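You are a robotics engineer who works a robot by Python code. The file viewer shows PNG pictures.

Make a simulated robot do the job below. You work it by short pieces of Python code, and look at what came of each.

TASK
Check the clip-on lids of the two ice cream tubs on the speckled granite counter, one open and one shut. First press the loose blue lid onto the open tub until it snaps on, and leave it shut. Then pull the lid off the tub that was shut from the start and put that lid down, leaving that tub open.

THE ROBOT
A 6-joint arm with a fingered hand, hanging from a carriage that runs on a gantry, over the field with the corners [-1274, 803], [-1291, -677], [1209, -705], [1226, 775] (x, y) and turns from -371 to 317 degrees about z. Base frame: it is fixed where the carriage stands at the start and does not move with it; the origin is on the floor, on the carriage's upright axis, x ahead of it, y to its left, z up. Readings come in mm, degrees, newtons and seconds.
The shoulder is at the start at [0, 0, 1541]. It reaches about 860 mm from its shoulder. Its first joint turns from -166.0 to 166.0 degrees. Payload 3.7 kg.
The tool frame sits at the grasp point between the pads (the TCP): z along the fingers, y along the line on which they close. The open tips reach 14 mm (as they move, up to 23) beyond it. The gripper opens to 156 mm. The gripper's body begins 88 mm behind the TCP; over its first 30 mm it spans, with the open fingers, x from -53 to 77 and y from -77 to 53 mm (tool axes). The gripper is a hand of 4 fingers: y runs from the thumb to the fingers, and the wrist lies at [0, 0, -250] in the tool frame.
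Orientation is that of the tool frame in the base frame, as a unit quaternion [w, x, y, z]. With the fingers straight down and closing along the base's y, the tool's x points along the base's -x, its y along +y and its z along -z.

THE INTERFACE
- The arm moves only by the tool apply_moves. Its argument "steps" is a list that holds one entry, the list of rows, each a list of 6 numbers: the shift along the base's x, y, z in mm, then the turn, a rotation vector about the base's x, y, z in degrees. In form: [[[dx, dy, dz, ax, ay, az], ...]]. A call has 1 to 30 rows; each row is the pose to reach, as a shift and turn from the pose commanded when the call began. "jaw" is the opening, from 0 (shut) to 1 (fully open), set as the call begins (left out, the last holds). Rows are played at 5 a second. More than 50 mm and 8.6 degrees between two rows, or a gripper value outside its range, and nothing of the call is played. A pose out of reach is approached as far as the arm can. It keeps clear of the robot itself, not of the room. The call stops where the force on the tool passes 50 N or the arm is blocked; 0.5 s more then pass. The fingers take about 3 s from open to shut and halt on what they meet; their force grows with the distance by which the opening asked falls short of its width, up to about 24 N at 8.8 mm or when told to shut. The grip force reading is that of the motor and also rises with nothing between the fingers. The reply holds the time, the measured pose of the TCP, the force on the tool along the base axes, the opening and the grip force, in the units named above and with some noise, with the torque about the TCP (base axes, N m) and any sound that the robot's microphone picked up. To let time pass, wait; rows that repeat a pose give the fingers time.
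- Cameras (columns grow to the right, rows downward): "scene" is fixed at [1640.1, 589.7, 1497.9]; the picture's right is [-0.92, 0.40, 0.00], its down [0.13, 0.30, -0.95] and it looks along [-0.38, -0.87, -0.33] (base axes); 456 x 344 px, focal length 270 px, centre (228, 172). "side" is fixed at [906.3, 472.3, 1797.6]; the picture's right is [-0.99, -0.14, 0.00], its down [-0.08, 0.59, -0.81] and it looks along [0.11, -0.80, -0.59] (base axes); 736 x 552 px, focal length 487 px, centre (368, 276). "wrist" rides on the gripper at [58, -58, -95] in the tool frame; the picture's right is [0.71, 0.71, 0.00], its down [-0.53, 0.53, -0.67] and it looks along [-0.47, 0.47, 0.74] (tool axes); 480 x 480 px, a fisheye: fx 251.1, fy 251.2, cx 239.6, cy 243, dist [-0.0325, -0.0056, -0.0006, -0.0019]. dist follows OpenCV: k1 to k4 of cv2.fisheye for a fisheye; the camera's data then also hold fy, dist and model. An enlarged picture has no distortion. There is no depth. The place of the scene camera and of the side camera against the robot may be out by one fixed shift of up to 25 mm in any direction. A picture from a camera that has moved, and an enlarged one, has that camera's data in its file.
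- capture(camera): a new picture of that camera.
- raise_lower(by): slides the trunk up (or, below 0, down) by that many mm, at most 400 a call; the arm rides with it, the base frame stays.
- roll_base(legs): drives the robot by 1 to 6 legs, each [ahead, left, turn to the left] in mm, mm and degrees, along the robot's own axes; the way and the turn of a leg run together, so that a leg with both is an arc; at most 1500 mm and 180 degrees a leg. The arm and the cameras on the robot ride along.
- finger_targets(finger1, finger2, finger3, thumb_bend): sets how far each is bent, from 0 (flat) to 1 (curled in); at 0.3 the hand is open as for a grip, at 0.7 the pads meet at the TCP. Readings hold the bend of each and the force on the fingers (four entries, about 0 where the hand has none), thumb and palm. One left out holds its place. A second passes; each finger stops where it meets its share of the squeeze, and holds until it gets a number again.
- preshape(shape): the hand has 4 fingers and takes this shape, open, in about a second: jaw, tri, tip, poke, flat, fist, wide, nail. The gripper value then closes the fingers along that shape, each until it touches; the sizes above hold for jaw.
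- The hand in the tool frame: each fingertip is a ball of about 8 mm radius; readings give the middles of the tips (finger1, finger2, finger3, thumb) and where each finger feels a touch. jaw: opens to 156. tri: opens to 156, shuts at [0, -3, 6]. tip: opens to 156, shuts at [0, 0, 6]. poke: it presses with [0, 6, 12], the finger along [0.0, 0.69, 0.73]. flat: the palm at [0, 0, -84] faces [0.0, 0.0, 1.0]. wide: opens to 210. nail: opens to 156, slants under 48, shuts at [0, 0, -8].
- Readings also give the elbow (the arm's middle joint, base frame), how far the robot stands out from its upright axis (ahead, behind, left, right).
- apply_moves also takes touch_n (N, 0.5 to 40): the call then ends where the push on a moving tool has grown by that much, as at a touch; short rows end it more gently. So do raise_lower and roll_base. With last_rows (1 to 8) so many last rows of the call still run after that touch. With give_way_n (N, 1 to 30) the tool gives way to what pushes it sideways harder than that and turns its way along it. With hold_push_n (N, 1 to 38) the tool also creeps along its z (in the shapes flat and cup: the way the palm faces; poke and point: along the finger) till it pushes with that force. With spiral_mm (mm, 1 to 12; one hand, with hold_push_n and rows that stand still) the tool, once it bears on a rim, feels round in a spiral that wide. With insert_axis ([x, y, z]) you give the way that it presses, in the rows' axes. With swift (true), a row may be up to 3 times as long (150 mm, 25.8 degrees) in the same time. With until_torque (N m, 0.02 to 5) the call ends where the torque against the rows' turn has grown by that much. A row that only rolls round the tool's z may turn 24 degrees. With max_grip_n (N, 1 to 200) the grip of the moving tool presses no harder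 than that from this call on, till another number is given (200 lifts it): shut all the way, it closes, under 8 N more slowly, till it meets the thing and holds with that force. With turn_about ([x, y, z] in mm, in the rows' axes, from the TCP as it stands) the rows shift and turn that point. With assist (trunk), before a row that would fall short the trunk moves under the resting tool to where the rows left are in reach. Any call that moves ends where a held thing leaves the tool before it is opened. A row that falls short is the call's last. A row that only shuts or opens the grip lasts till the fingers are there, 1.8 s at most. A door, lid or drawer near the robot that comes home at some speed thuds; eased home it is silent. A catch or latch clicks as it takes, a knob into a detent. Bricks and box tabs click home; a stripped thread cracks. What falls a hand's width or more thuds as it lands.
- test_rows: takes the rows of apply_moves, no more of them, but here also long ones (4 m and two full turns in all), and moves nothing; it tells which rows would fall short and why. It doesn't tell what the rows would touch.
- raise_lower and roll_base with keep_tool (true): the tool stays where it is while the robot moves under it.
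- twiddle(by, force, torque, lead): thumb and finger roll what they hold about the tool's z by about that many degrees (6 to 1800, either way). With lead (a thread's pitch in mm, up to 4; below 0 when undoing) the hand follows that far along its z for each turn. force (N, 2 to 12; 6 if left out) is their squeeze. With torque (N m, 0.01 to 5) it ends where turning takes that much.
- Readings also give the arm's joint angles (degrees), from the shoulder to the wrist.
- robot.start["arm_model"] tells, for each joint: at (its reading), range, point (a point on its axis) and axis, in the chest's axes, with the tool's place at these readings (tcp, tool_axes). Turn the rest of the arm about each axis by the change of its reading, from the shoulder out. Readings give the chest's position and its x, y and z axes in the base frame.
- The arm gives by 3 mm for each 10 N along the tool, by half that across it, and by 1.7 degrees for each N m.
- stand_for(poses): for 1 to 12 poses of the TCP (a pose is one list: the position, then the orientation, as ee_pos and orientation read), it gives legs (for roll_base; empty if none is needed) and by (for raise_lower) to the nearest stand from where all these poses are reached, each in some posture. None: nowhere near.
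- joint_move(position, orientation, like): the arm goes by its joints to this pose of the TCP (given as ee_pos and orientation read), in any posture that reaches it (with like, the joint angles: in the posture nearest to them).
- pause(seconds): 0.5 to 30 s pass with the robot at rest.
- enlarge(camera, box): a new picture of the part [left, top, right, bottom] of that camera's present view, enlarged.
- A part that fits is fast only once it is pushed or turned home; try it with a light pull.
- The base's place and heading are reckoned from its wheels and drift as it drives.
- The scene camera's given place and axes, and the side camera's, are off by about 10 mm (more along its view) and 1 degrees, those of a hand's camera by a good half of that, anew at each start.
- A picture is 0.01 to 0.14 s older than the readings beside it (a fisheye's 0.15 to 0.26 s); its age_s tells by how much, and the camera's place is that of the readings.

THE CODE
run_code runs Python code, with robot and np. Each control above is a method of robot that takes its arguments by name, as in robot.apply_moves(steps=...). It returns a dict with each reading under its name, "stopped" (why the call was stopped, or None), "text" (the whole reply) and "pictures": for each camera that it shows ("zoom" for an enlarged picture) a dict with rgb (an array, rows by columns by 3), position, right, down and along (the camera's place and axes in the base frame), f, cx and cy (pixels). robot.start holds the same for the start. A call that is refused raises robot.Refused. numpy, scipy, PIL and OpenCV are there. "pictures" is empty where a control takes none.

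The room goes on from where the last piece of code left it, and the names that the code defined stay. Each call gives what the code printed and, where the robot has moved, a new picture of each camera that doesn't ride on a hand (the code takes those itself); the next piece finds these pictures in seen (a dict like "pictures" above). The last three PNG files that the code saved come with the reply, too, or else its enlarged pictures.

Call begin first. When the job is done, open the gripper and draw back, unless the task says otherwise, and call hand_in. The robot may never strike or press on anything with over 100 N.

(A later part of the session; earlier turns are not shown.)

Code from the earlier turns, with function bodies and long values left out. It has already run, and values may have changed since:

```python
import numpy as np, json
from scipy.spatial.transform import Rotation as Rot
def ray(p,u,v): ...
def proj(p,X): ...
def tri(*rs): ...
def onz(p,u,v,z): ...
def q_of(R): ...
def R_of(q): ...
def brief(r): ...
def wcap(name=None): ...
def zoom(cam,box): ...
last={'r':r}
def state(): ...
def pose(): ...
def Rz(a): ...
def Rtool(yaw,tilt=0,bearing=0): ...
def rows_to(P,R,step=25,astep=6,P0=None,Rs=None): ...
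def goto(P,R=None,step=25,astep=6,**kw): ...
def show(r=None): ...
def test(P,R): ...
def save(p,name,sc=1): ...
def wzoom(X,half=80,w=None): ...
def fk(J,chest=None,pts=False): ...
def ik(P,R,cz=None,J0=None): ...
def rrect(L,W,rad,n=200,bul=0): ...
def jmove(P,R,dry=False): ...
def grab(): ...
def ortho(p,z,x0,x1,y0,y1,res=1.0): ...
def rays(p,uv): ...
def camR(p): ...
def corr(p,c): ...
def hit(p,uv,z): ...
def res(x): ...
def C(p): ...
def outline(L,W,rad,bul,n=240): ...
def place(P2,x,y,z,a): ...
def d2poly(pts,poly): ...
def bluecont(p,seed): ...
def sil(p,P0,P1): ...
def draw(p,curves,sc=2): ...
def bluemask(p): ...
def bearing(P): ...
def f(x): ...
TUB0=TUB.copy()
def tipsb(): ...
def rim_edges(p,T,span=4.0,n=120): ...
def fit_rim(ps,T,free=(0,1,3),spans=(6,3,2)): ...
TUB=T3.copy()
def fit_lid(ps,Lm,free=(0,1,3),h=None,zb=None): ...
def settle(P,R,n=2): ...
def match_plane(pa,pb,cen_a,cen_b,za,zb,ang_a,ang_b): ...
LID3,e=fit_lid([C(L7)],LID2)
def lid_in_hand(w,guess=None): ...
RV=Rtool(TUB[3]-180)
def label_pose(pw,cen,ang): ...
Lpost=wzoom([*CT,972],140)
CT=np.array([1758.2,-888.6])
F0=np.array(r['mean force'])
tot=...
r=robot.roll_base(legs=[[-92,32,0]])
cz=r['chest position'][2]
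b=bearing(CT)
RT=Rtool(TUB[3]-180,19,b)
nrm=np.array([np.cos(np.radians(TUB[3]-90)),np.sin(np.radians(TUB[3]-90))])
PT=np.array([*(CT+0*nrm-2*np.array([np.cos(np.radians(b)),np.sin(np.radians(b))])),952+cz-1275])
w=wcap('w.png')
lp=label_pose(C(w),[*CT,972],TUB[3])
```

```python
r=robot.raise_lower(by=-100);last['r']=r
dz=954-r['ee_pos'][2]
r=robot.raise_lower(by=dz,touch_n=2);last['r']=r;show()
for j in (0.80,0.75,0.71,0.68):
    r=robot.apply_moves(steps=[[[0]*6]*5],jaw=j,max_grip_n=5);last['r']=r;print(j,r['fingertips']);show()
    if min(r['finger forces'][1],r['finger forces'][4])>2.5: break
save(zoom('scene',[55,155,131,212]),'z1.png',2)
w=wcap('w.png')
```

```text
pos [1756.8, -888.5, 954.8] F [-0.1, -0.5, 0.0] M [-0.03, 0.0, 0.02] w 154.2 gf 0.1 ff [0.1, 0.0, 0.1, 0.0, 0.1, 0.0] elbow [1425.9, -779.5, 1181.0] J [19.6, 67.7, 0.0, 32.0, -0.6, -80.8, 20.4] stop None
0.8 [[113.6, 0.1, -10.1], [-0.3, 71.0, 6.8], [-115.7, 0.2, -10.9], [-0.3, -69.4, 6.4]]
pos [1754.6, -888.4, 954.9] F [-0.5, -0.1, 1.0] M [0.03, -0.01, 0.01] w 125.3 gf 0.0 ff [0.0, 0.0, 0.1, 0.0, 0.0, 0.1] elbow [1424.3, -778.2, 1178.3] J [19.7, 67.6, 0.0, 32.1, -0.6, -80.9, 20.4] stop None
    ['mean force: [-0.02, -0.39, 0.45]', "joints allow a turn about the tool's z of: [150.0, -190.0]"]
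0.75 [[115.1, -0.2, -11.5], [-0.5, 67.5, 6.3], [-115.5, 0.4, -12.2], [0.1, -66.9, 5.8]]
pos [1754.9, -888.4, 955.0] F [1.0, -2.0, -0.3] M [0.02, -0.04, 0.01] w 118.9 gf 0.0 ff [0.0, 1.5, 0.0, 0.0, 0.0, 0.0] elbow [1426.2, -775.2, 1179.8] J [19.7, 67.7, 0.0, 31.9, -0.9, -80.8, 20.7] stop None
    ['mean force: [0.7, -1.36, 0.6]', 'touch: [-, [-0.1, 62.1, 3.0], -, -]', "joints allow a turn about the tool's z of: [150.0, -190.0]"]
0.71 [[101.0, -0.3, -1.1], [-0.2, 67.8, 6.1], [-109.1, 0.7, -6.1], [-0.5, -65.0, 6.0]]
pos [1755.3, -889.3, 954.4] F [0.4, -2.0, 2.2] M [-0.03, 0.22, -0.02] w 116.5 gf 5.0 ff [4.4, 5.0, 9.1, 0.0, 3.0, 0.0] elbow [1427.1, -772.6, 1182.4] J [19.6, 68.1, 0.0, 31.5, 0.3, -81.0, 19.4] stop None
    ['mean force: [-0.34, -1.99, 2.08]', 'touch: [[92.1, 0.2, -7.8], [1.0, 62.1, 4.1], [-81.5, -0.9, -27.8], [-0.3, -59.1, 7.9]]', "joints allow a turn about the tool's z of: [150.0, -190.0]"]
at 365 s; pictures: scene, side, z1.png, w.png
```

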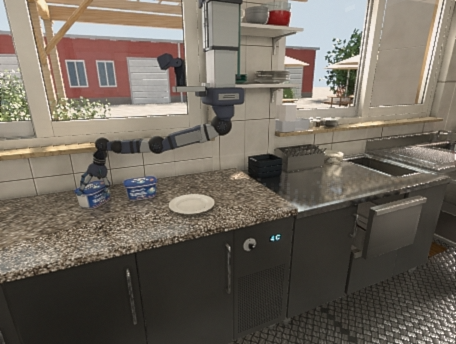

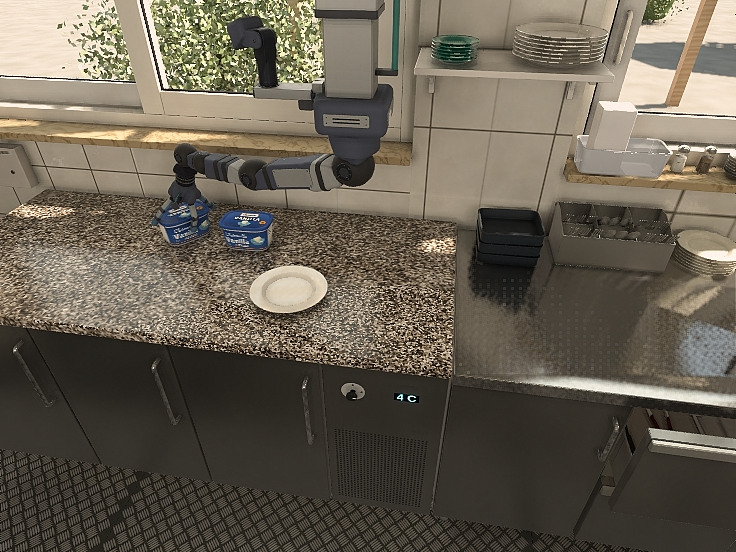

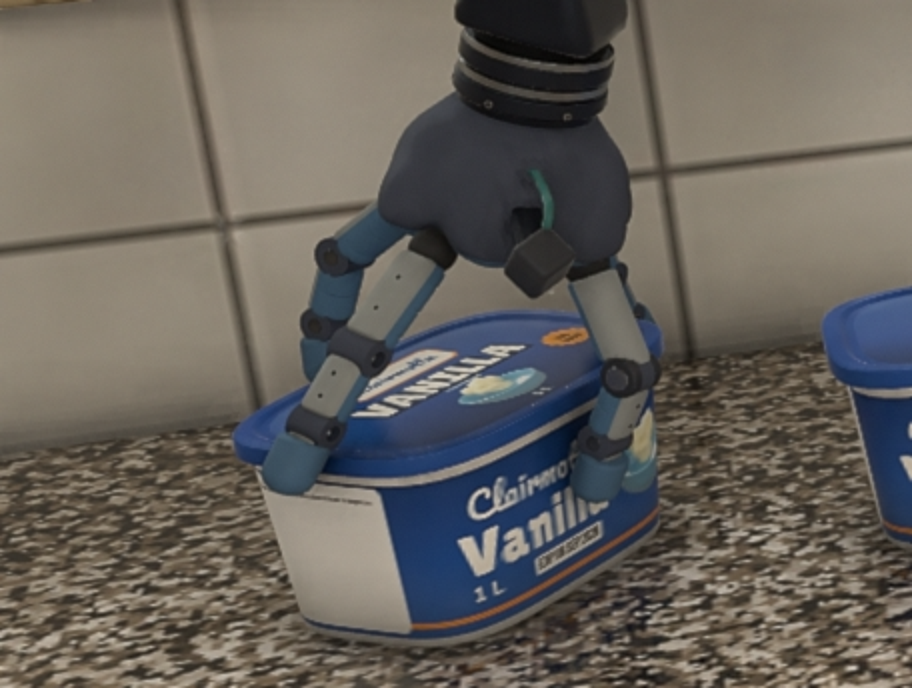

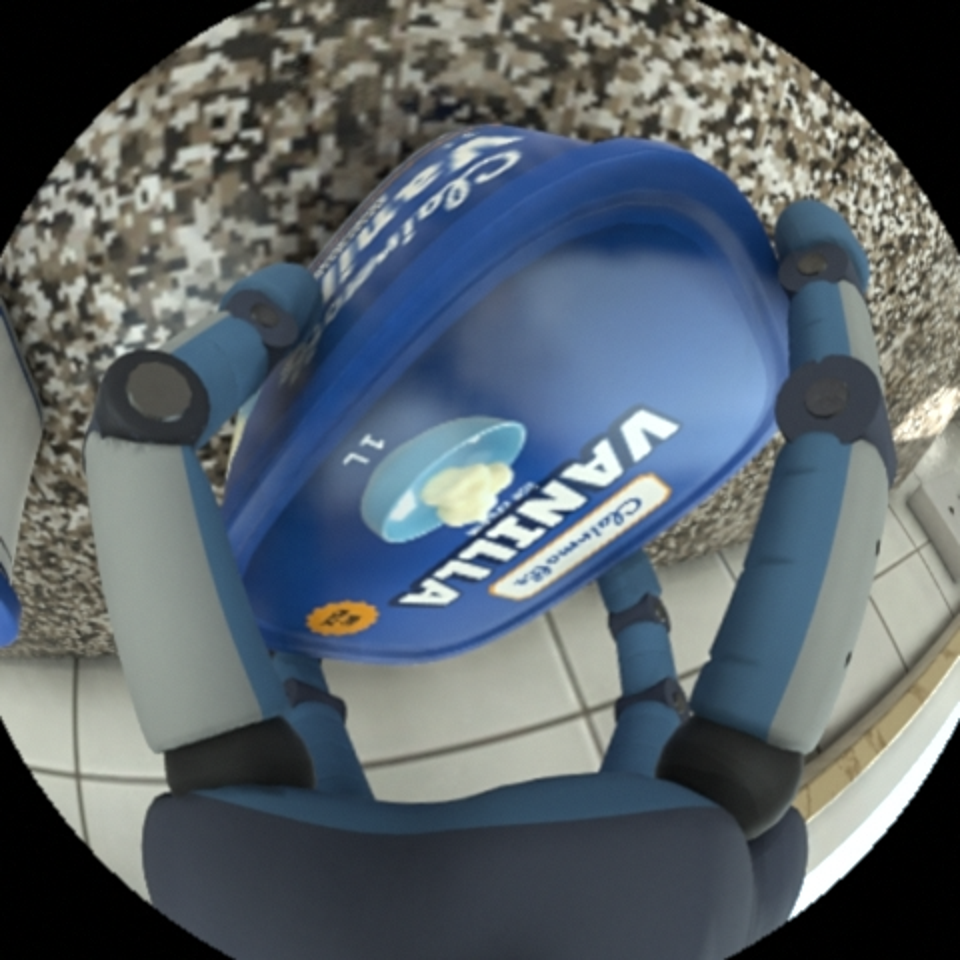

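```python
r=robot.roll_base(legs=[[91,-32,0]],touch_n=12);last['r']=r;show();print(r['robot x, y, heading'])
r=robot.apply_moves(steps=[[[0]*6]*10],jaw=1.0,max_grip_n=200);last['r']=r;show()
r=robot.raise_lower(by=60,touch_n=2);last['r']=r;show()
state();w=wcap()
lp=label_pose(C(w),[1849,-919.5,972],TUB[3]);print(lp,TUB0[:4])
r=robot.raise_lower(by=100);last['r']=r;show();print(r['chest position'])
save(zoom('side',[120,180,285,260]),'z2.png',1.5)
```

```text
pos [1849.0, -917.8, 955.1] F [-2.6, 0.2, 3.9] M [0.04, 0.21, 0.04] w 115.9 gf 5.0 ff [4.2, 4.3, 8.0, 0.0, 4.4, 0.1] elbow [1518.0, -804.5, 1184.8] J [19.3, 67.8, 0.0, 32.1, 1.3, -81.5, 18.6] stop None
    ['touch: [[92.5, -1.1, -8.8], [1.9, 61.3, 3.5], [-83.1, -0.8, -27.1], [0.5, -59.8, 9.0]]']
[1211.5, -702.4, 0.6]
pos [1848.6, -917.8, 955.0] F [-0.5, 0.3, 0.4] M [0.02, -0.01, 0.01] w 156.1 gf 0.0 ff [0.0, 0.0, 0.0, 0.0, 0.1, 0.0] elbow [1521.0, -806.0, 1179.9] J [19.3, 67.8, 0.0, 32.1, 1.3, -81.4, 18.6] stop None
    ['mean force: [-0.06, -0.23, 0.31]', "joints allow a turn about the tool's z of: [150.0, -190.0]"]
pos [1846.9, -916.4, 1015.3] F [0.6, 0.1, 0.3] M [-0.01, -0.02, 0.0] w 156.1 gf 0.0 ff [0.0, 0.1, 0.0, 0.0, 0.1, 0.1] elbow [1521.9, -807.3, 1235.1] J [19.3, 67.6, 0.0, 33.2, 1.6, -82.2, 18.4] stop None
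(array([1849.76, -914.11,  972.47,   -0.01,   -0.02,    0.7 ]), 114, 0.11147973859250726) [1849.93 -919.49  969.41   52.29]
pos [1848.0, -917.0, 1115.5] F [0.3, 0.2, 0.2] M [0.0, 0.0, 0.03] w 156.1 gf 0.1 ff [0.0, 0.0, 0.1, 0.0, 0.1, 0.0] elbow [1519.4, -805.3, 1340.2] J [19.3, 67.9, 0.0, 31.9, 1.5, -81.3, 18.4] stop None
[1209.0, -701.3, 1435.8]
at 379 s; pictures: scene, side, z2.png
```

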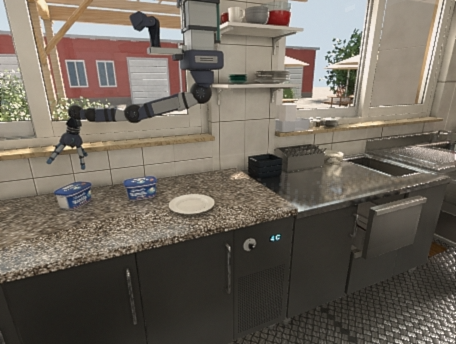

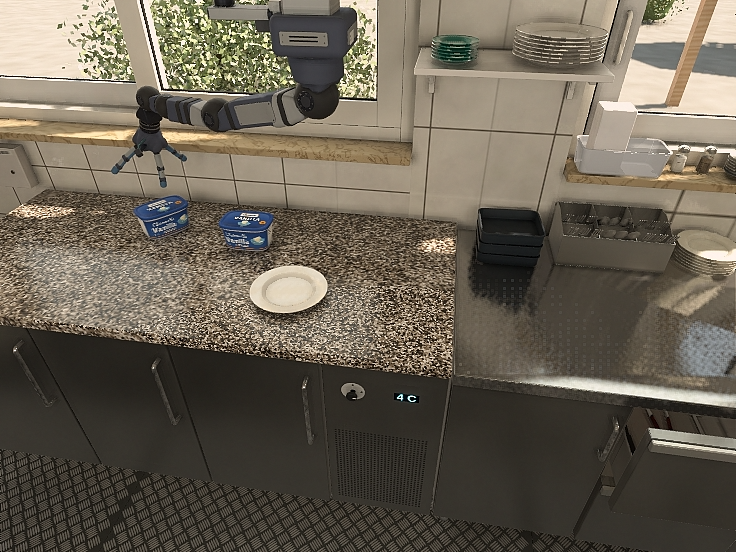

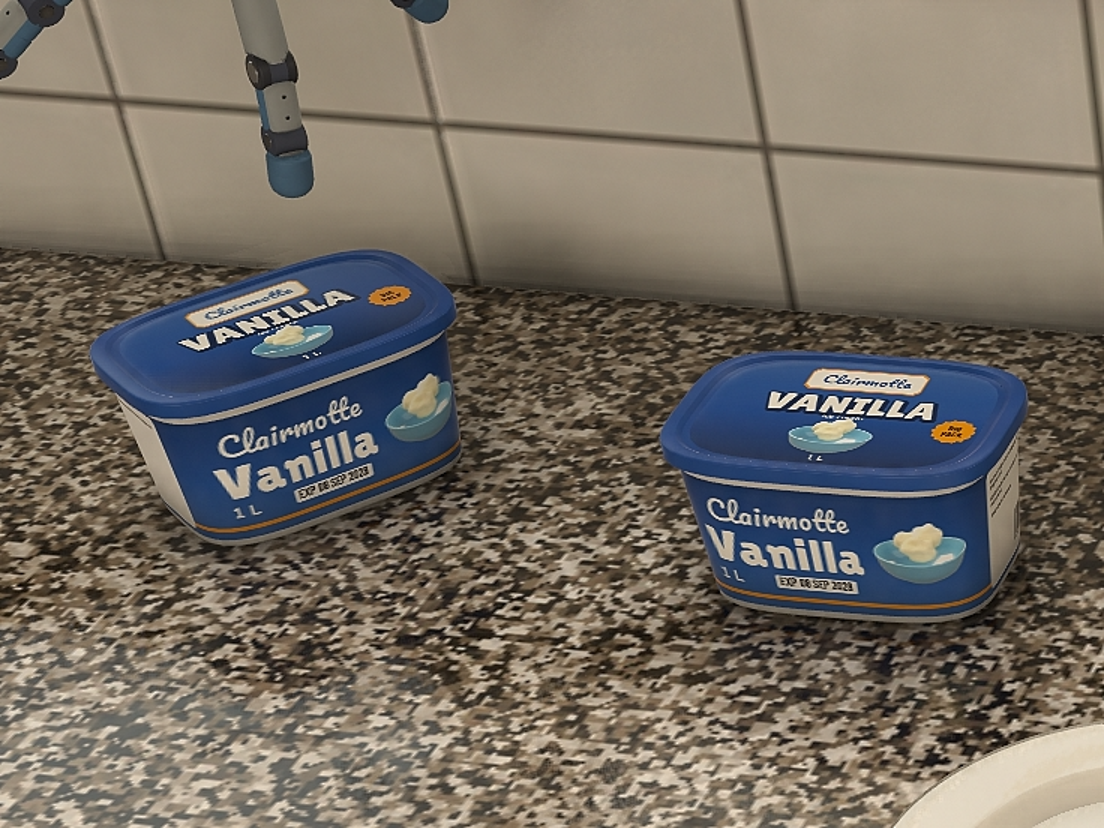

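```python
r=robot.roll_base(legs=[[-128,135,0]]);last['r']=r;print(r['chest position'])
jmove([1530,-880,1085],Rtool(-180))
state();w=wcap('w.png')
Q1=wzoom([1525,-885,972],110,w)
L0=LID3.copy();L0[:4]=[1525,-885,973,0]
L0,e=fit_lid([C(Q1)],L0,h=11);print(L0,e)
print(label_pose(C(Q1),[L0[0],L0[1],972],L0[3]))
save(Q1,'a1.png',2)
```

```text
[1082.9, -566.7, 1436.3]
J [  35.71   52.3     0.     62.34    0.01 -114.65   54.98] err 0.0 elbow [1320.38 -733.14 1256.59] tips box [1414.8  -965.9  1077.67] [1787.12 -694.28 1136.91]
pos [1528.5, -879.4, 1084.3] F [0.2, 0.9, 0.5] M [0.02, 0.0, 0.04] w 156.1 gf 0.0 ff [0.0, 0.0, 0.1, 0.0, 0.0, 0.0] elbow [1320.2, -733.7, 1257.6] J [35.7, 52.3, 0.0, 62.2, 0.1, -114.6, 54.9] stop None
[1522.21 -870.55  973.      0.64  171.07  116.87   27.2     0.09] 0.8144032171076566
(array([1522.48, -870.74,  973.93,    0.13,    0.27,    0.41]), 114, 0.11941211111629002)
at 383 s; pictures: scene, side, w.png, a1.png
```

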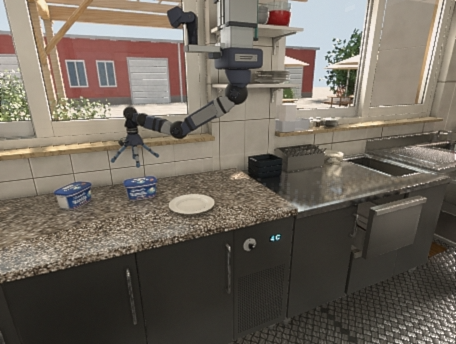

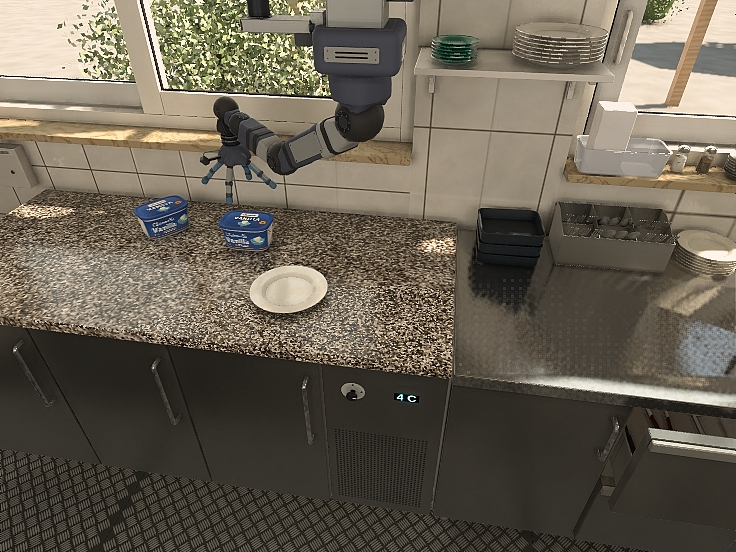

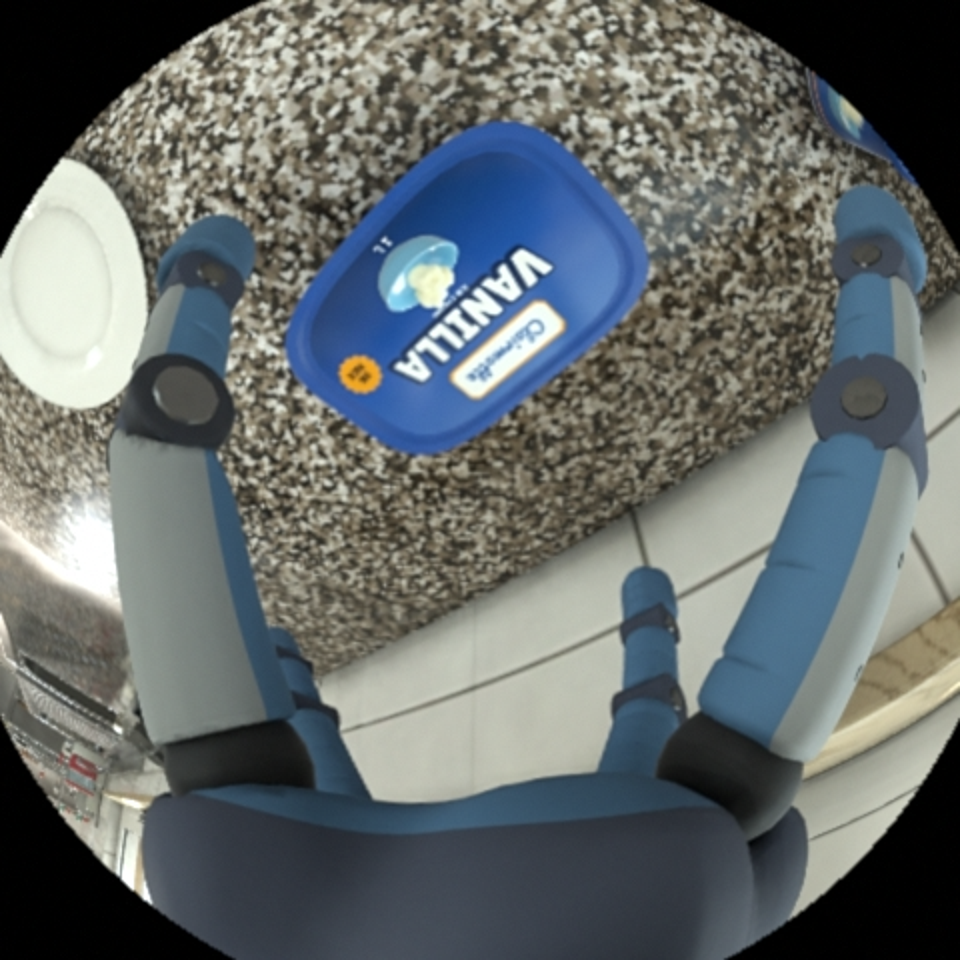

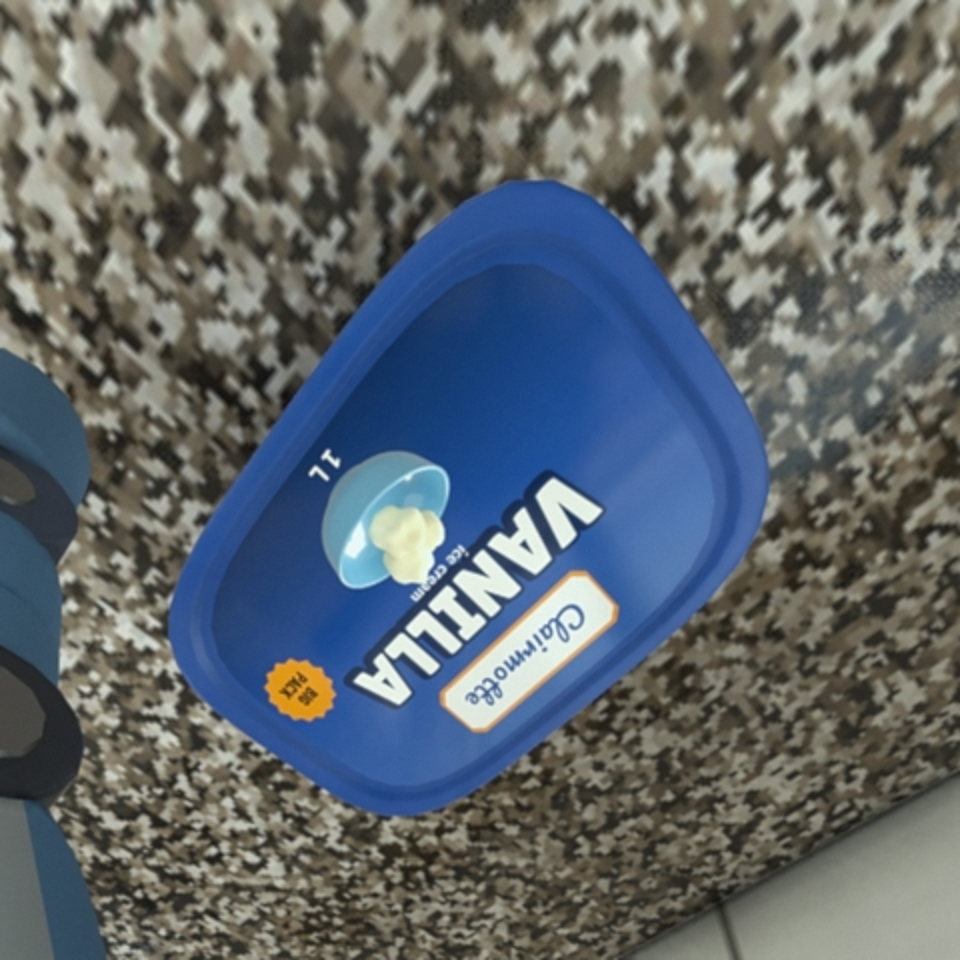

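```python
r=robot.roll_base(legs=[[-32,8,0]]);last['r']=r;print(r['chest position'])
C2=np.array([1522.4,-870.7]);A2_=1.0;RV2=Rtool(A2_-180)
goto([*C2,1075],RV2,step=8);show()
r=robot.raise_lower(by=-60);last['r']=r;show()
state();lp=label_pose(C(wcap()),[*C2,972],A2_);print(lp)
C2=lp[0][:2].copy();A2_+=lp[0][5];RV2=Rtool(A2_-180);C20=C2.copy();A20=A2_
r=robot.raise_lower(by=-25);last['r']=r
settle([*C2,988],RV2)
goto([*C2,971.5],RV2,step=2,touch_n=2);show()
for j in (0.80,0.76,0.73,0.70):
    r=robot.apply_moves(steps=[[[0]*6]*5],jaw=j,max_grip_n=9);last['r']=r;print(j,r['fingertips']);show()
    if min(r['finger forces'][1],r['finger forces'][4])>6: break
save(zoom('side',[205,190,290,254]),'z2.png',1.3)
save(zoom('scene',[110,160,175,209]),'z1.png',2)
```

```text
[1049.0, -559.4, 1435.7]
pos [1523.0, -872.7, 1075.9] F [0.1, -0.4, -0.1] M [-0.01, 0.01, -0.01] w 156.1 gf 0.1 ff [0.1, 0.0, 0.1, 0.1, 0.0, 0.0] elbow [1301.3, -726.8, 1277.4] J [34.2, 56.8, 0.0, 50.6, 0.1, -107.4, 55.4] stop None
    ["joints allow a turn about the tool's z of: [110.0, -220.0]"]
pos [1523.3, -871.1, 1015.0] F [-0.6, 0.3, 0.2] M [0.01, -0.01, -0.01] w 156.1 gf 0.0 ff [0.0, 0.1, 0.0, 0.1, 0.1, 0.0] elbow [1303.9, -725.0, 1222.4] J [34.1, 56.5, 0.0, 50.7, 0.1, -107.1, 55.4] stop None
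(array([1522.54, -868.84,  971.99,    0.23,   -0.07,    0.03]), 114, 0.06360739678855509)
settled [1523.  -868.   987.7] [-0.    0.11  0.11]
pos [1520.9, -869.0, 970.6] F [-1.0, -0.5, -0.6] M [0.04, -0.01, -0.02] w 156.1 gf 0.0 ff [0.1, 0.0, 0.0, 0.0, 0.0, 0.1] elbow [1301.5, -725.8, 1190.9] J [33.9, 55.6, 0.0, 48.8, -0.1, -104.8, 55.5] stop None
    ["joints allow a turn about the tool's z of: [110.0, -230.0]"]
0.8 [[112.1, 0.1, -9.2], [0.0, 71.4, 7.1], [-115.2, -0.4, -10.9], [-0.1, -70.0, 6.8]]
pos [1521.0, -869.0, 970.7] F [-0.9, 0.1, -0.2] M [0.03, -0.01, 0.01] w 126.0 gf 0.1 ff [0.0, 0.0, 0.1, 0.0, 0.0, 0.1] elbow [1300.7, -724.8, 1186.4] J [33.9, 55.6, 0.0, 48.9, -0.1, -104.8, 55.5] stop None
    ['mean force: [0.0, -0.11, 0.07]', "joints allow a turn about the tool's z of: [110.0, -230.0]"]
0.76 [[111.6, -0.2, -7.9], [0.4, 68.6, 5.8], [-109.5, 0.2, -5.7], [-0.1, -66.4, 6.0]]
pos [1520.9, -869.3, 970.6] F [0.0, -1.6, 0.7] M [0.03, 0.0, -0.03] w 118.1 gf 0.6 ff [0.0, 1.2, 0.0, 0.0, 0.2, 0.0] elbow [1300.1, -723.7, 1193.4] J [33.9, 55.6, 0.0, 48.8, 0.0, -104.8, 55.4] stop None
    ['mean force: [0.36, -0.84, 0.08]', 'touch: [-, [0.0, 61.3, 5.9], -, -]', "joints allow a turn about the tool's z of: [110.0, -230.0]"]
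0.73 [[95.8, -0.7, 1.8], [0.4, 67.3, 5.8], [-99.3, 0.1, 1.1], [-0.3, -64.9, 6.1]]
pos [1521.2, -869.4, 970.7] F [0.6, -0.9, -0.3] M [0.02, -0.01, 0.0] w 116.3 gf 5.6 ff [1.2, 5.0, 0.2, 0.0, 3.9, 0.0] elbow [1300.1, -723.7, 1193.4] J [33.9, 55.6, 0.0, 48.8, 0.1, -104.8, 55.3] stop None
    ['mean force: [0.1, -1.34, 0.01]', 'touch: [[87.0, -0.2, -1.4], [0.3, 60.6, 6.2], -, [0.3, -58.5, 5.4]]', "joints allow a turn about the tool's z of: [110.0, -230.0]"]
0.7 [[93.6, 0.2, 1.9], [-1.1, 66.3, 5.8], [-98.0, 0.0, 0.2], [0.2, -64.2, 6.2]]
pos [1521.1, -869.4, 970.5] F [1.7, -0.8, -0.2] M [-0.05, 0.06, 0.03] w 120.3 gf 8.8 ff [2.5, 8.4, 1.3, 0.0, 7.1, 0.0] elbow [1300.1, -723.7, 1193.4] J [33.9, 55.7, 0.0, 48.6, -0.4, -104.7, 55.8] stop None
    ['mean force: [0.94, -1.41, -0.07]', 'touch: [[87.5, 0.7, -2.5], [-1.6, 60.6, 5.5], [-87.6, 0.0, -1.0], [0.6, -59.5, 5.5]]', "joints allow a turn about the tool's z of: [110.0, -230.0]"]
at 401 s; pictures: scene, side, z2.png, z1.png
```

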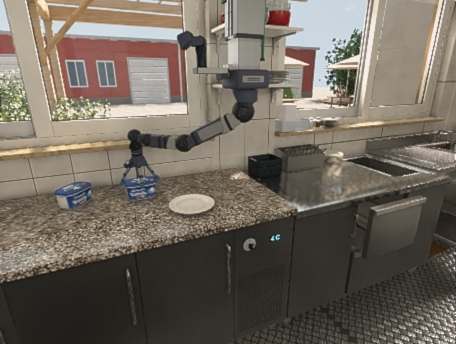

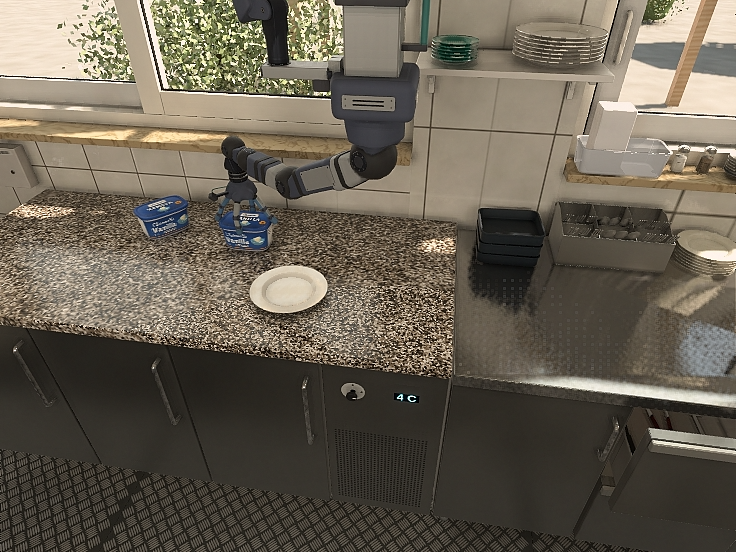

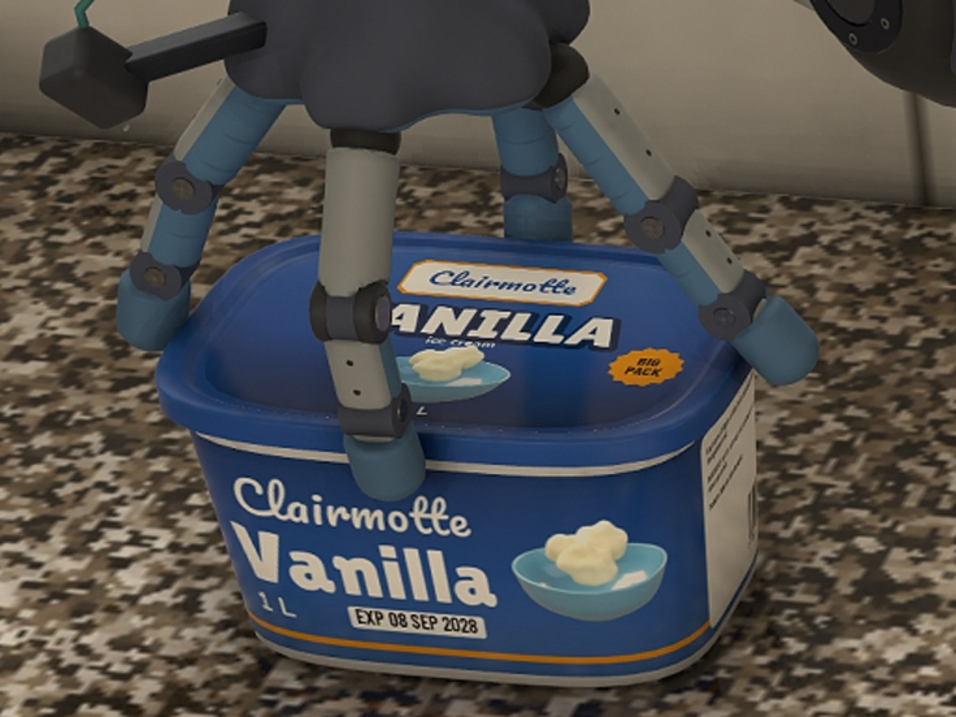

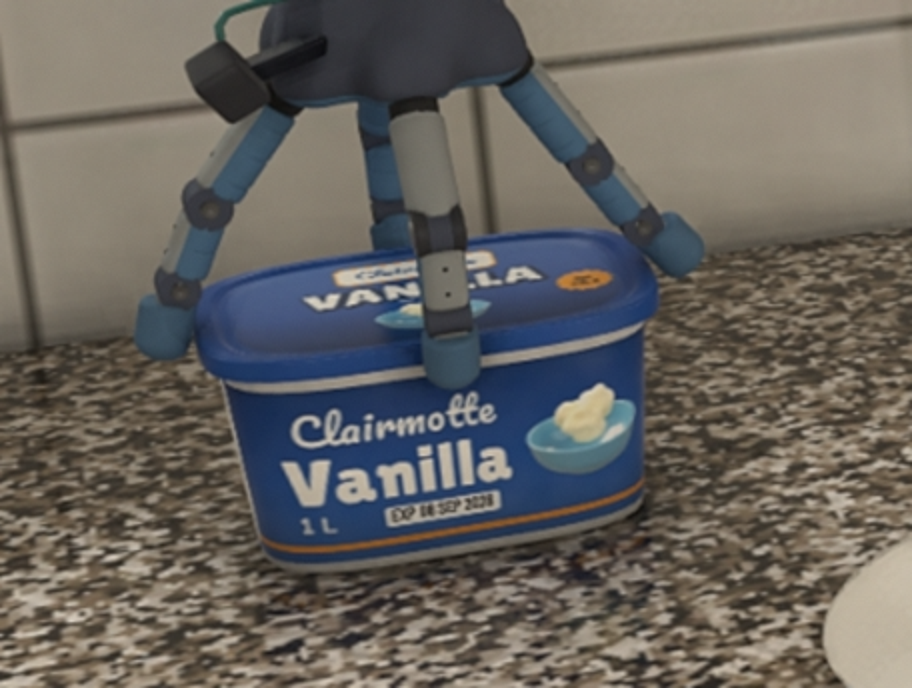

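```python
tot=0
for i in range(10):
    r=robot.apply_moves(steps=[[[0,0,0.8,0,0,0]]*4]);last['r']=r;tot+=.8
    print(round(tot,1),r['ee_pos'],r.get('mean force'),r['finger forces'],r.get('heard'),r.get('touch'),r['stopped'])
    if r.get('heard') or r['stopped']: break
state();show()
save(zoom('side',[205,190,290,254]),'z2.png',1.3)
save(zoom('scene',[110,160,175,209]),'z1.png',2)
```

```text
0.8 [1520.9, -868.0, 971.9] [0.77, -0.3, -0.03] [2.4, 7.8, 1.2, 0.0, 7.6, 0.0] None [[87.1, -0.3, -2.6], [-0.7, 60.1, 6.4], [-88.0, -0.3, -1.7], [-0.5, -59.2, 5.9]] None
1.6 [1521.0, -868.4, 972.5] [0.03, -0.18, -2.4] [2.4, 8.0, 0.9, 0.0, 7.3, 0.1] None [[86.6, 0.4, -2.4], [0.2, 60.0, 6.1], [-88.3, -0.5, -0.1], [0.0, -60.3, 5.7]] None
2.4 [1521.2, -868.5, 972.7] [-0.36, -0.11, -2.7] [2.4, 8.0, 0.8, 0.0, 7.3, 0.0] None [[87.3, 0.1, -1.6], [0.4, 60.4, 5.7], [-88.6, -0.1, -0.1], [0.5, -59.8, 5.9]] None
3.2 [1521.3, -869.5, 971.9] [0.05, -0.12, -3.5] [2.4, 7.9, 0.8, 0.0, 7.3, 0.1] None [[86.5, 0.2, -1.4], [0.2, 60.0, 6.5], [-87.5, 0.4, 0.5], [0.2, -60.2, 6.4]] None
4.0 [1521.0, -867.4, 974.2] [0.1, -0.05, -5.68] [2.5, 8.0, 0.7, 0.1, 7.5, 0.0] None [[87.1, 1.1, -2.1], [0.3, 60.8, 6.3], [-88.4, 0.7, 1.0], [0.0, -60.2, 6.1]] None
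4.8 [1522.1, -868.5, 975.5] [-0.19, 0.0, -5.66] [2.2, 8.3, 0.8, 0.0, 7.8, 0.0] None [[85.4, -0.8, -2.2], [-0.9, 59.8, 5.6], [-89.5, -0.1, 0.2], [0.2, -59.9, 6.1]] None
5.6 [1522.0, -868.6, 976.0] [0.21, 0.06, -5.92] [2.3, 8.3, 0.8, 0.1, 7.8, 0.1] None [[85.6, -0.3, -1.4], [-1.5, 59.9, 5.8], [-88.2, 0.0, 0.8], [0.3, -59.2, 6.6]] None
6.4 [1522.0, -868.6, 976.0] [-0.07, -0.06, -5.55] [2.5, 8.3, 0.7, 0.0, 7.7, 0.0] None [[87.3, -0.1, -2.1], [-0.1, 60.3, 5.5], [-87.4, -0.5, 2.2], [-0.1, -60.0, 5.9]] None
7.2 [1521.4, -867.6, 976.5] [-0.22, -0.27, -6.07] [2.5, 8.3, 0.6, 0.0, 7.9, 0.0] None [[86.9, -0.6, -1.3], [0.6, 59.4, 6.0], [-88.3, -0.5, 0.6], [0.1, -59.5, 5.9]] None
8.0 [1521.4, -867.6, 976.5] [-0.72, -0.08, -5.55] [2.5, 8.3, 0.8, 0.0, 7.8, 0.0] None [[86.2, 0.5, -2.3], [-0.6, 60.1, 5.7], [-87.4, 0.5, 0.8], [-0.1, -60.3, 6.2]] None
pos [1521.4, -867.6, 976.5] F [-0.6, 0.2, -5.8] M [-0.01, 0.01, -0.01] w 122.4 gf 8.4 ff [2.4, 8.4, 0.7, 0.0, 7.8, 0.1] elbow [1303.4, -724.0, 1189.9] J [33.9, 55.9, 0.0, 49.5, -0.1, -105.8, 55.5] stop None
    ['mean force: [0.14, 0.65, -5.43]', 'touch: [[86.4, -0.2, -2.2], [0.2, 60.3, 6.3], [-88.6, -0.1, 0.9], [0.8, -60.6, 6.3]]']
at 411 s; pictures: scene, side, z2.png, z1.png
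```

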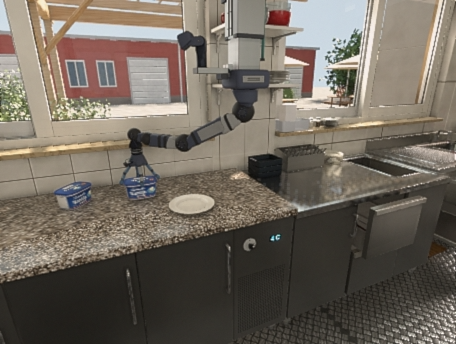

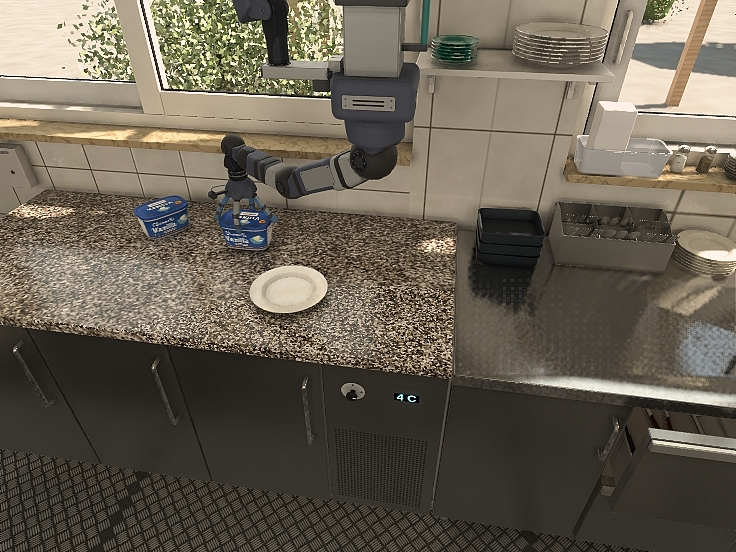

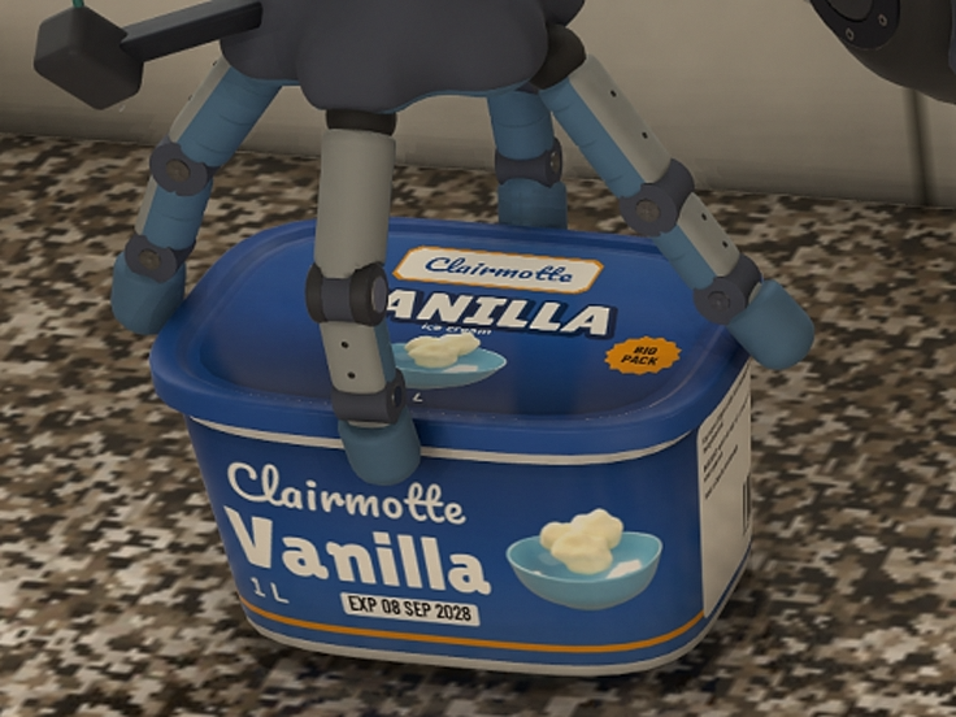

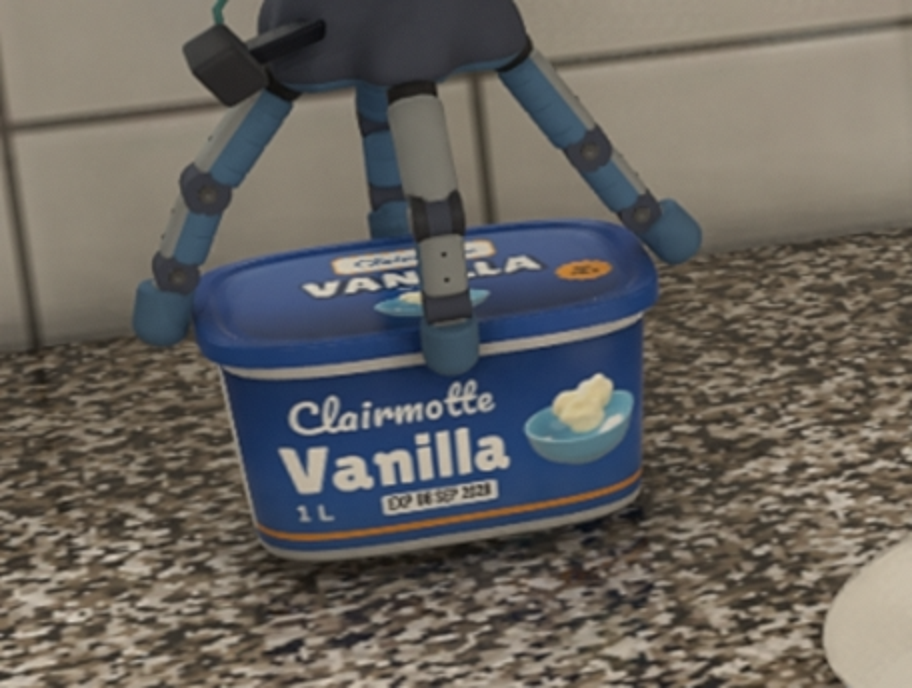

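```python
r=robot.apply_moves(steps=[[[0,0,-1.0*k,0,0,0] for k in range(1,9)]]);last['r']=r;show()
r=robot.apply_moves(steps=[[[0]*6]*6],jaw=0.64,max_grip_n=18);last['r']=r;show()
ax=Rz(A2_)@np.array([1.,0,0])
ang=0
for i in range(9):
    r=robot.apply_moves(steps=[[[0,0,0,*[float(x) for x in ax*1.0]]]*4]);last['r']=r;ang+=1
    p,R=pose()
    print(ang,r['ee_pos'],np.degrees(Rot.from_matrix(R@RV2.T).as_rotvec()),r.get('mean force'),r['moment'],r['finger forces'],r.get('heard'),r.get('touch'),r['stopped'])
    if r.get('heard') or r['stopped'] or r['mean force'][2]>20: break
save(zoom('side',[205,190,290,254]),'z2.png',1.3)
save(zoom('scene',[110,160,175,209]),'z1.png',2)
```

```text
pos [1521.6, -868.4, 970.6] F [-0.1, 0.9, -2.6] M [-0.01, 0.09, -0.01] w 122.4 gf 8.8 ff [2.3, 7.9, 1.1, 0.0, 8.2, 0.1] elbow [1300.7, -722.4, 1188.6] J [34.0, 55.8, 0.0, 48.5, -0.4, -104.8, 55.8] stop None
    ['touch: [[86.2, -0.3, -2.0], [0.1, 59.5, 5.8], [-87.7, 0.2, -0.8], [-0.1, -59.2, 5.1]]', "joints allow a turn about the tool's z of: [110.0, -230.0]"]
pos [1521.7, -868.5, 970.6] F [-0.4, 1.1, -1.7] M [0.07, 0.04, -0.01] w 112.8 gf 18.3 ff [2.2, 17.1, 0.0, 0.0, 17.5, 0.0] elbow [1301.7, -723.9, 1187.5] J [33.9, 55.7, 0.0, 48.7, 0.1, -104.8, 55.3] stop None
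    ['mean force: [-0.52, 0.44, -1.47]', 'touch: [[85.7, -1.6, -1.5], [-0.7, 60.0, 6.1], -, [0.4, -60.7, 6.6]]', "joints allow a turn about the tool's z of: [110.0, -230.0]"]
1 [1521.6, -868.6, 970.6] [1.14 0.35 0.35] [0.0, -0.01, -1.9] [-0.21, -0.04, 0.01] [2.2, 17.2, 0.1, 0.0, 17.6, 0.0] None [[85.8, 0.0, -2.8], [-0.1, 59.9, 6.3], None, [-0.1, -59.3, 6.0]] None
2 [1522.0, -868.6, 970.4] [1.6  0.36 0.23] [-0.85, 0.37, 1.05] [-0.39, -0.04, -0.06] [2.1, 17.6, 0.0, 0.1, 17.0, 0.0] None [[86.0, 0.0, -2.4], [0.6, 60.2, 5.0], None, [0.3, -59.6, 5.4]] None
3 [1521.3, -871.1, 971.4] [2.18 0.02 0.12] [-0.83, -1.04, 2.74] [-0.47, -0.02, -0.03] [1.9, 17.7, 0.0, 0.0, 16.6, 0.1] None [[85.4, -0.7, -1.9], [-0.3, 60.7, 6.2], None, [0.4, -58.6, 6.2]] None
4 [1521.8, -869.2, 969.6] [3.78 0.26 0.23] [0.55, 0.02, -1.22] [-0.15, -0.14, 0.0] [2.5, 16.2, 0.0, 0.1, 16.6, 0.0] None [[85.0, 0.0, -3.3], [1.3, 60.7, 1.7], None, [0.3, -59.4, 3.4]] None
5 [1521.5, -869.2, 969.6] [4.47 0.04 0.23] [0.72, -0.92, -3.13] [-0.19, -0.12, 0.04] [2.3, 16.4, 0.0, 0.0, 16.5, 0.0] None [[86.2, 0.3, -4.4], [0.6, 60.1, 2.0], None, [-0.1, -59.2, 4.3]] None
6 [1520.0, -866.7, 968.4] [5.61 0.39 0.23] [0.61, -0.07, -3.87] [-0.07, -0.11, 0.01] [1.9, 16.7, 0.3, 0.0, 16.8, 0.0] None [[86.3, -0.6, -4.1], [-0.7, 61.4, 0.0], None, [0.7, -58.6, 4.1]] None
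7 [1519.1, -868.4, 970.3] [6.19 0.4  0.24] [0.32, -0.27, -4.75] [-0.06, -0.08, 0.03] [1.9, 16.7, 0.3, 0.0, 16.9, 0.0] None [[86.7, -0.3, -3.3], [-0.6, 60.8, 0.0], None, [-0.5, -58.7, 4.7]] None
8 [1516.9, -867.8, 971.5] [6.53 0.75 0.24] [-0.07, -0.04, -5.04] [-0.06, -0.09, 0.02] [1.8, 16.8, 0.4, 0.0, 16.7, 0.1] None [[86.2, -0.1, -4.4], [-0.2, 61.1, 0.4], [-88.8, -0.3, -5.6], [0.4, -58.4, 4.1]] None
9 [1511.9, -867.6, 970.8] [7.21 1.21 0.24] [-0.05, 0.03, -5.37] [-0.03, -0.06, 0.01] [1.8, 17.1, 0.5, 0.1, 16.7, 0.1] None [[86.5, 0.4, -3.7], [-0.1, 61.5, -0.5], [-88.5, -1.1, -5.0], [-0.2, -58.7, 4.1]] None
at 424 s; pictures: scene, side, z2.png, z1.png
```

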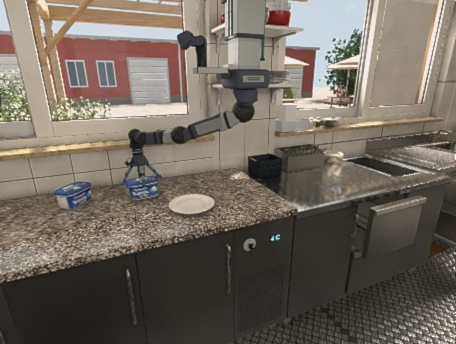

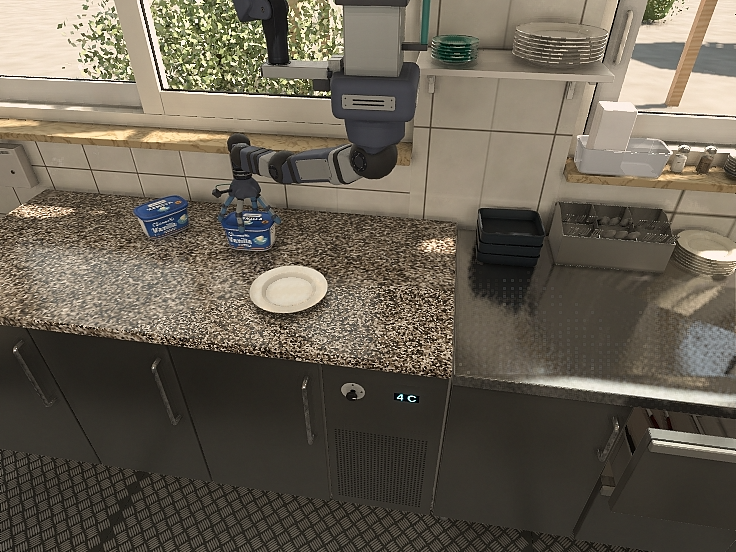

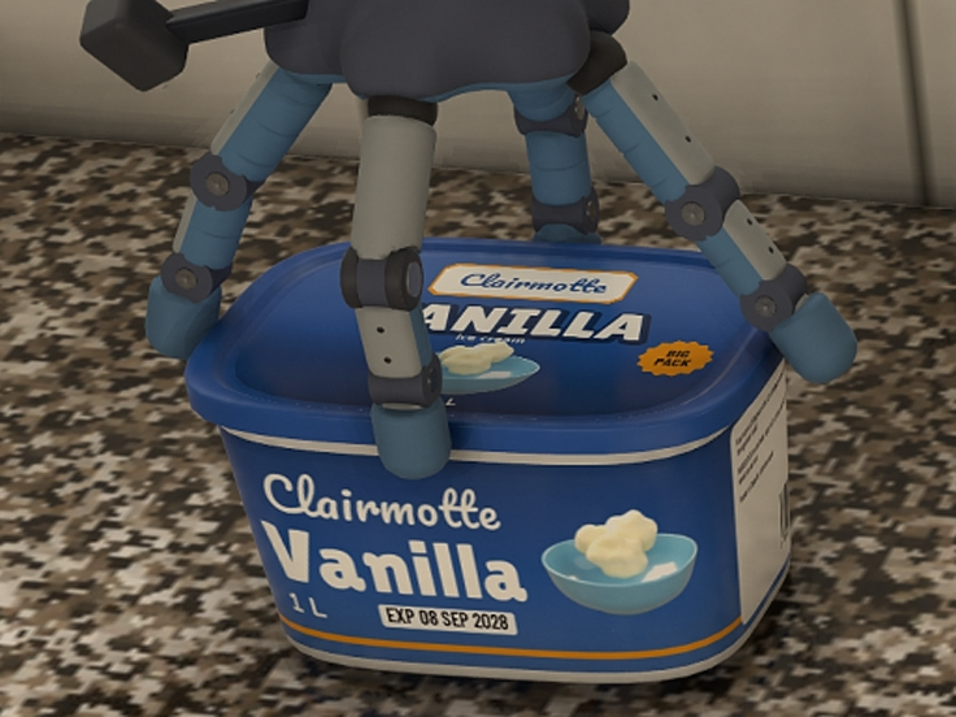

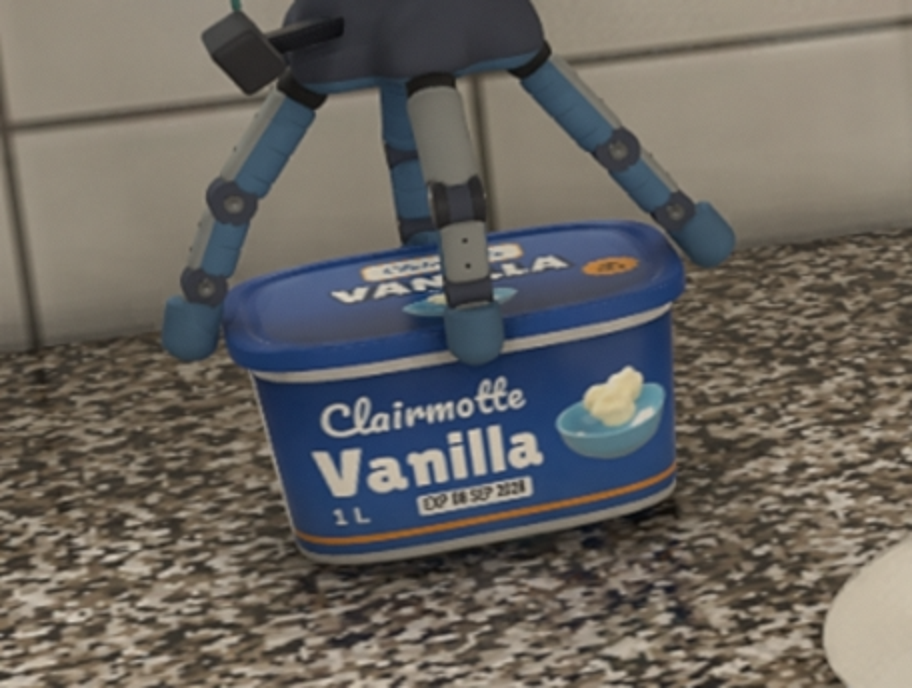

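```python
show()
r=robot.apply_moves(steps=[[[0,0,0.3*k,*[float(x) for x in -ax*0.75*k]] for k in range(1,13)]]);last['r']=r;show()
state();show();p,R=pose();print(np.degrees(Rot.from_matrix(R@RV2.T).as_rotvec()))
print(label_pose(C(wcap()),[p[0],p[1],p[2]+4],A2_))
save(zoom('scene',[110,160,175,209]),'z1.png',2)
```

```text
pos [1511.9, -867.6, 970.8] F [0.3, -0.1, -5.3] M [-0.03, -0.06, 0.01] w 109.9 gf 18.5 ff [1.8, 17.1, 0.5, 0.1, 16.7, 0.1] elbow [1317.8, -731.6, 1230.5] J [33.2, 63.2, 0.0, 31.9, 28.8, -101.4, 27.7] stop None
    ['mean force: [-0.05, 0.03, -5.37]', 'touch: [[86.5, 0.4, -3.7], [-0.1, 61.5, -0.5], [-88.5, -1.1, -5.0], [-0.2, -58.7, 4.1]]', "joints allow a turn about the tool's z of: [150.0, -200.0]"]
pos [1511.0, -866.7, 974.4] F [0.2, 0.4, -5.0] M [0.03, -0.03, 0.01] w 109.8 gf 17.8 ff [2.8, 16.8, 0.5, 0.0, 17.1, 0.0] elbow [1346.4, -704.2, 1264.4] J [26.8, 69.3, 0.0, 19.5, 65.1, -88.0, -2.3] stop None
    ['touch: [[86.2, 0.7, -2.9], [-0.1, 61.3, -0.6], [-88.8, -0.6, -5.2], [-0.4, -58.7, 3.3]]', "joints allow a turn about the tool's z of: [170.0, -170.0]"]
pos [1510.9, -866.6, 974.3] F [0.2, 0.0, -6.4] M [0.02, 0.01, 0.0] w 109.8 gf 18.0 ff [2.6, 16.9, 0.7, 0.0, 17.0, 0.0] elbow [1347.6, -702.5, 1266.0] J [26.8, 69.4, 0.0, 19.4, 65.0, -88.0, -2.2] stop None
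    ['mean force: [0.27, 0.16, -5.85]', 'touch: [[85.7, 0.1, -3.4], [-0.4, 60.9, 0.3], [-89.1, -0.6, -5.4], [0.5, -59.6, 4.4]]']
[-1.5   1.13  0.12]
(array([1510.66, -867.87,  978.54,   -6.18,    1.9 ,   -0.32]), 111, 0.19599354068944308)
at 427 s; pictures: scene, side, z1.png
```

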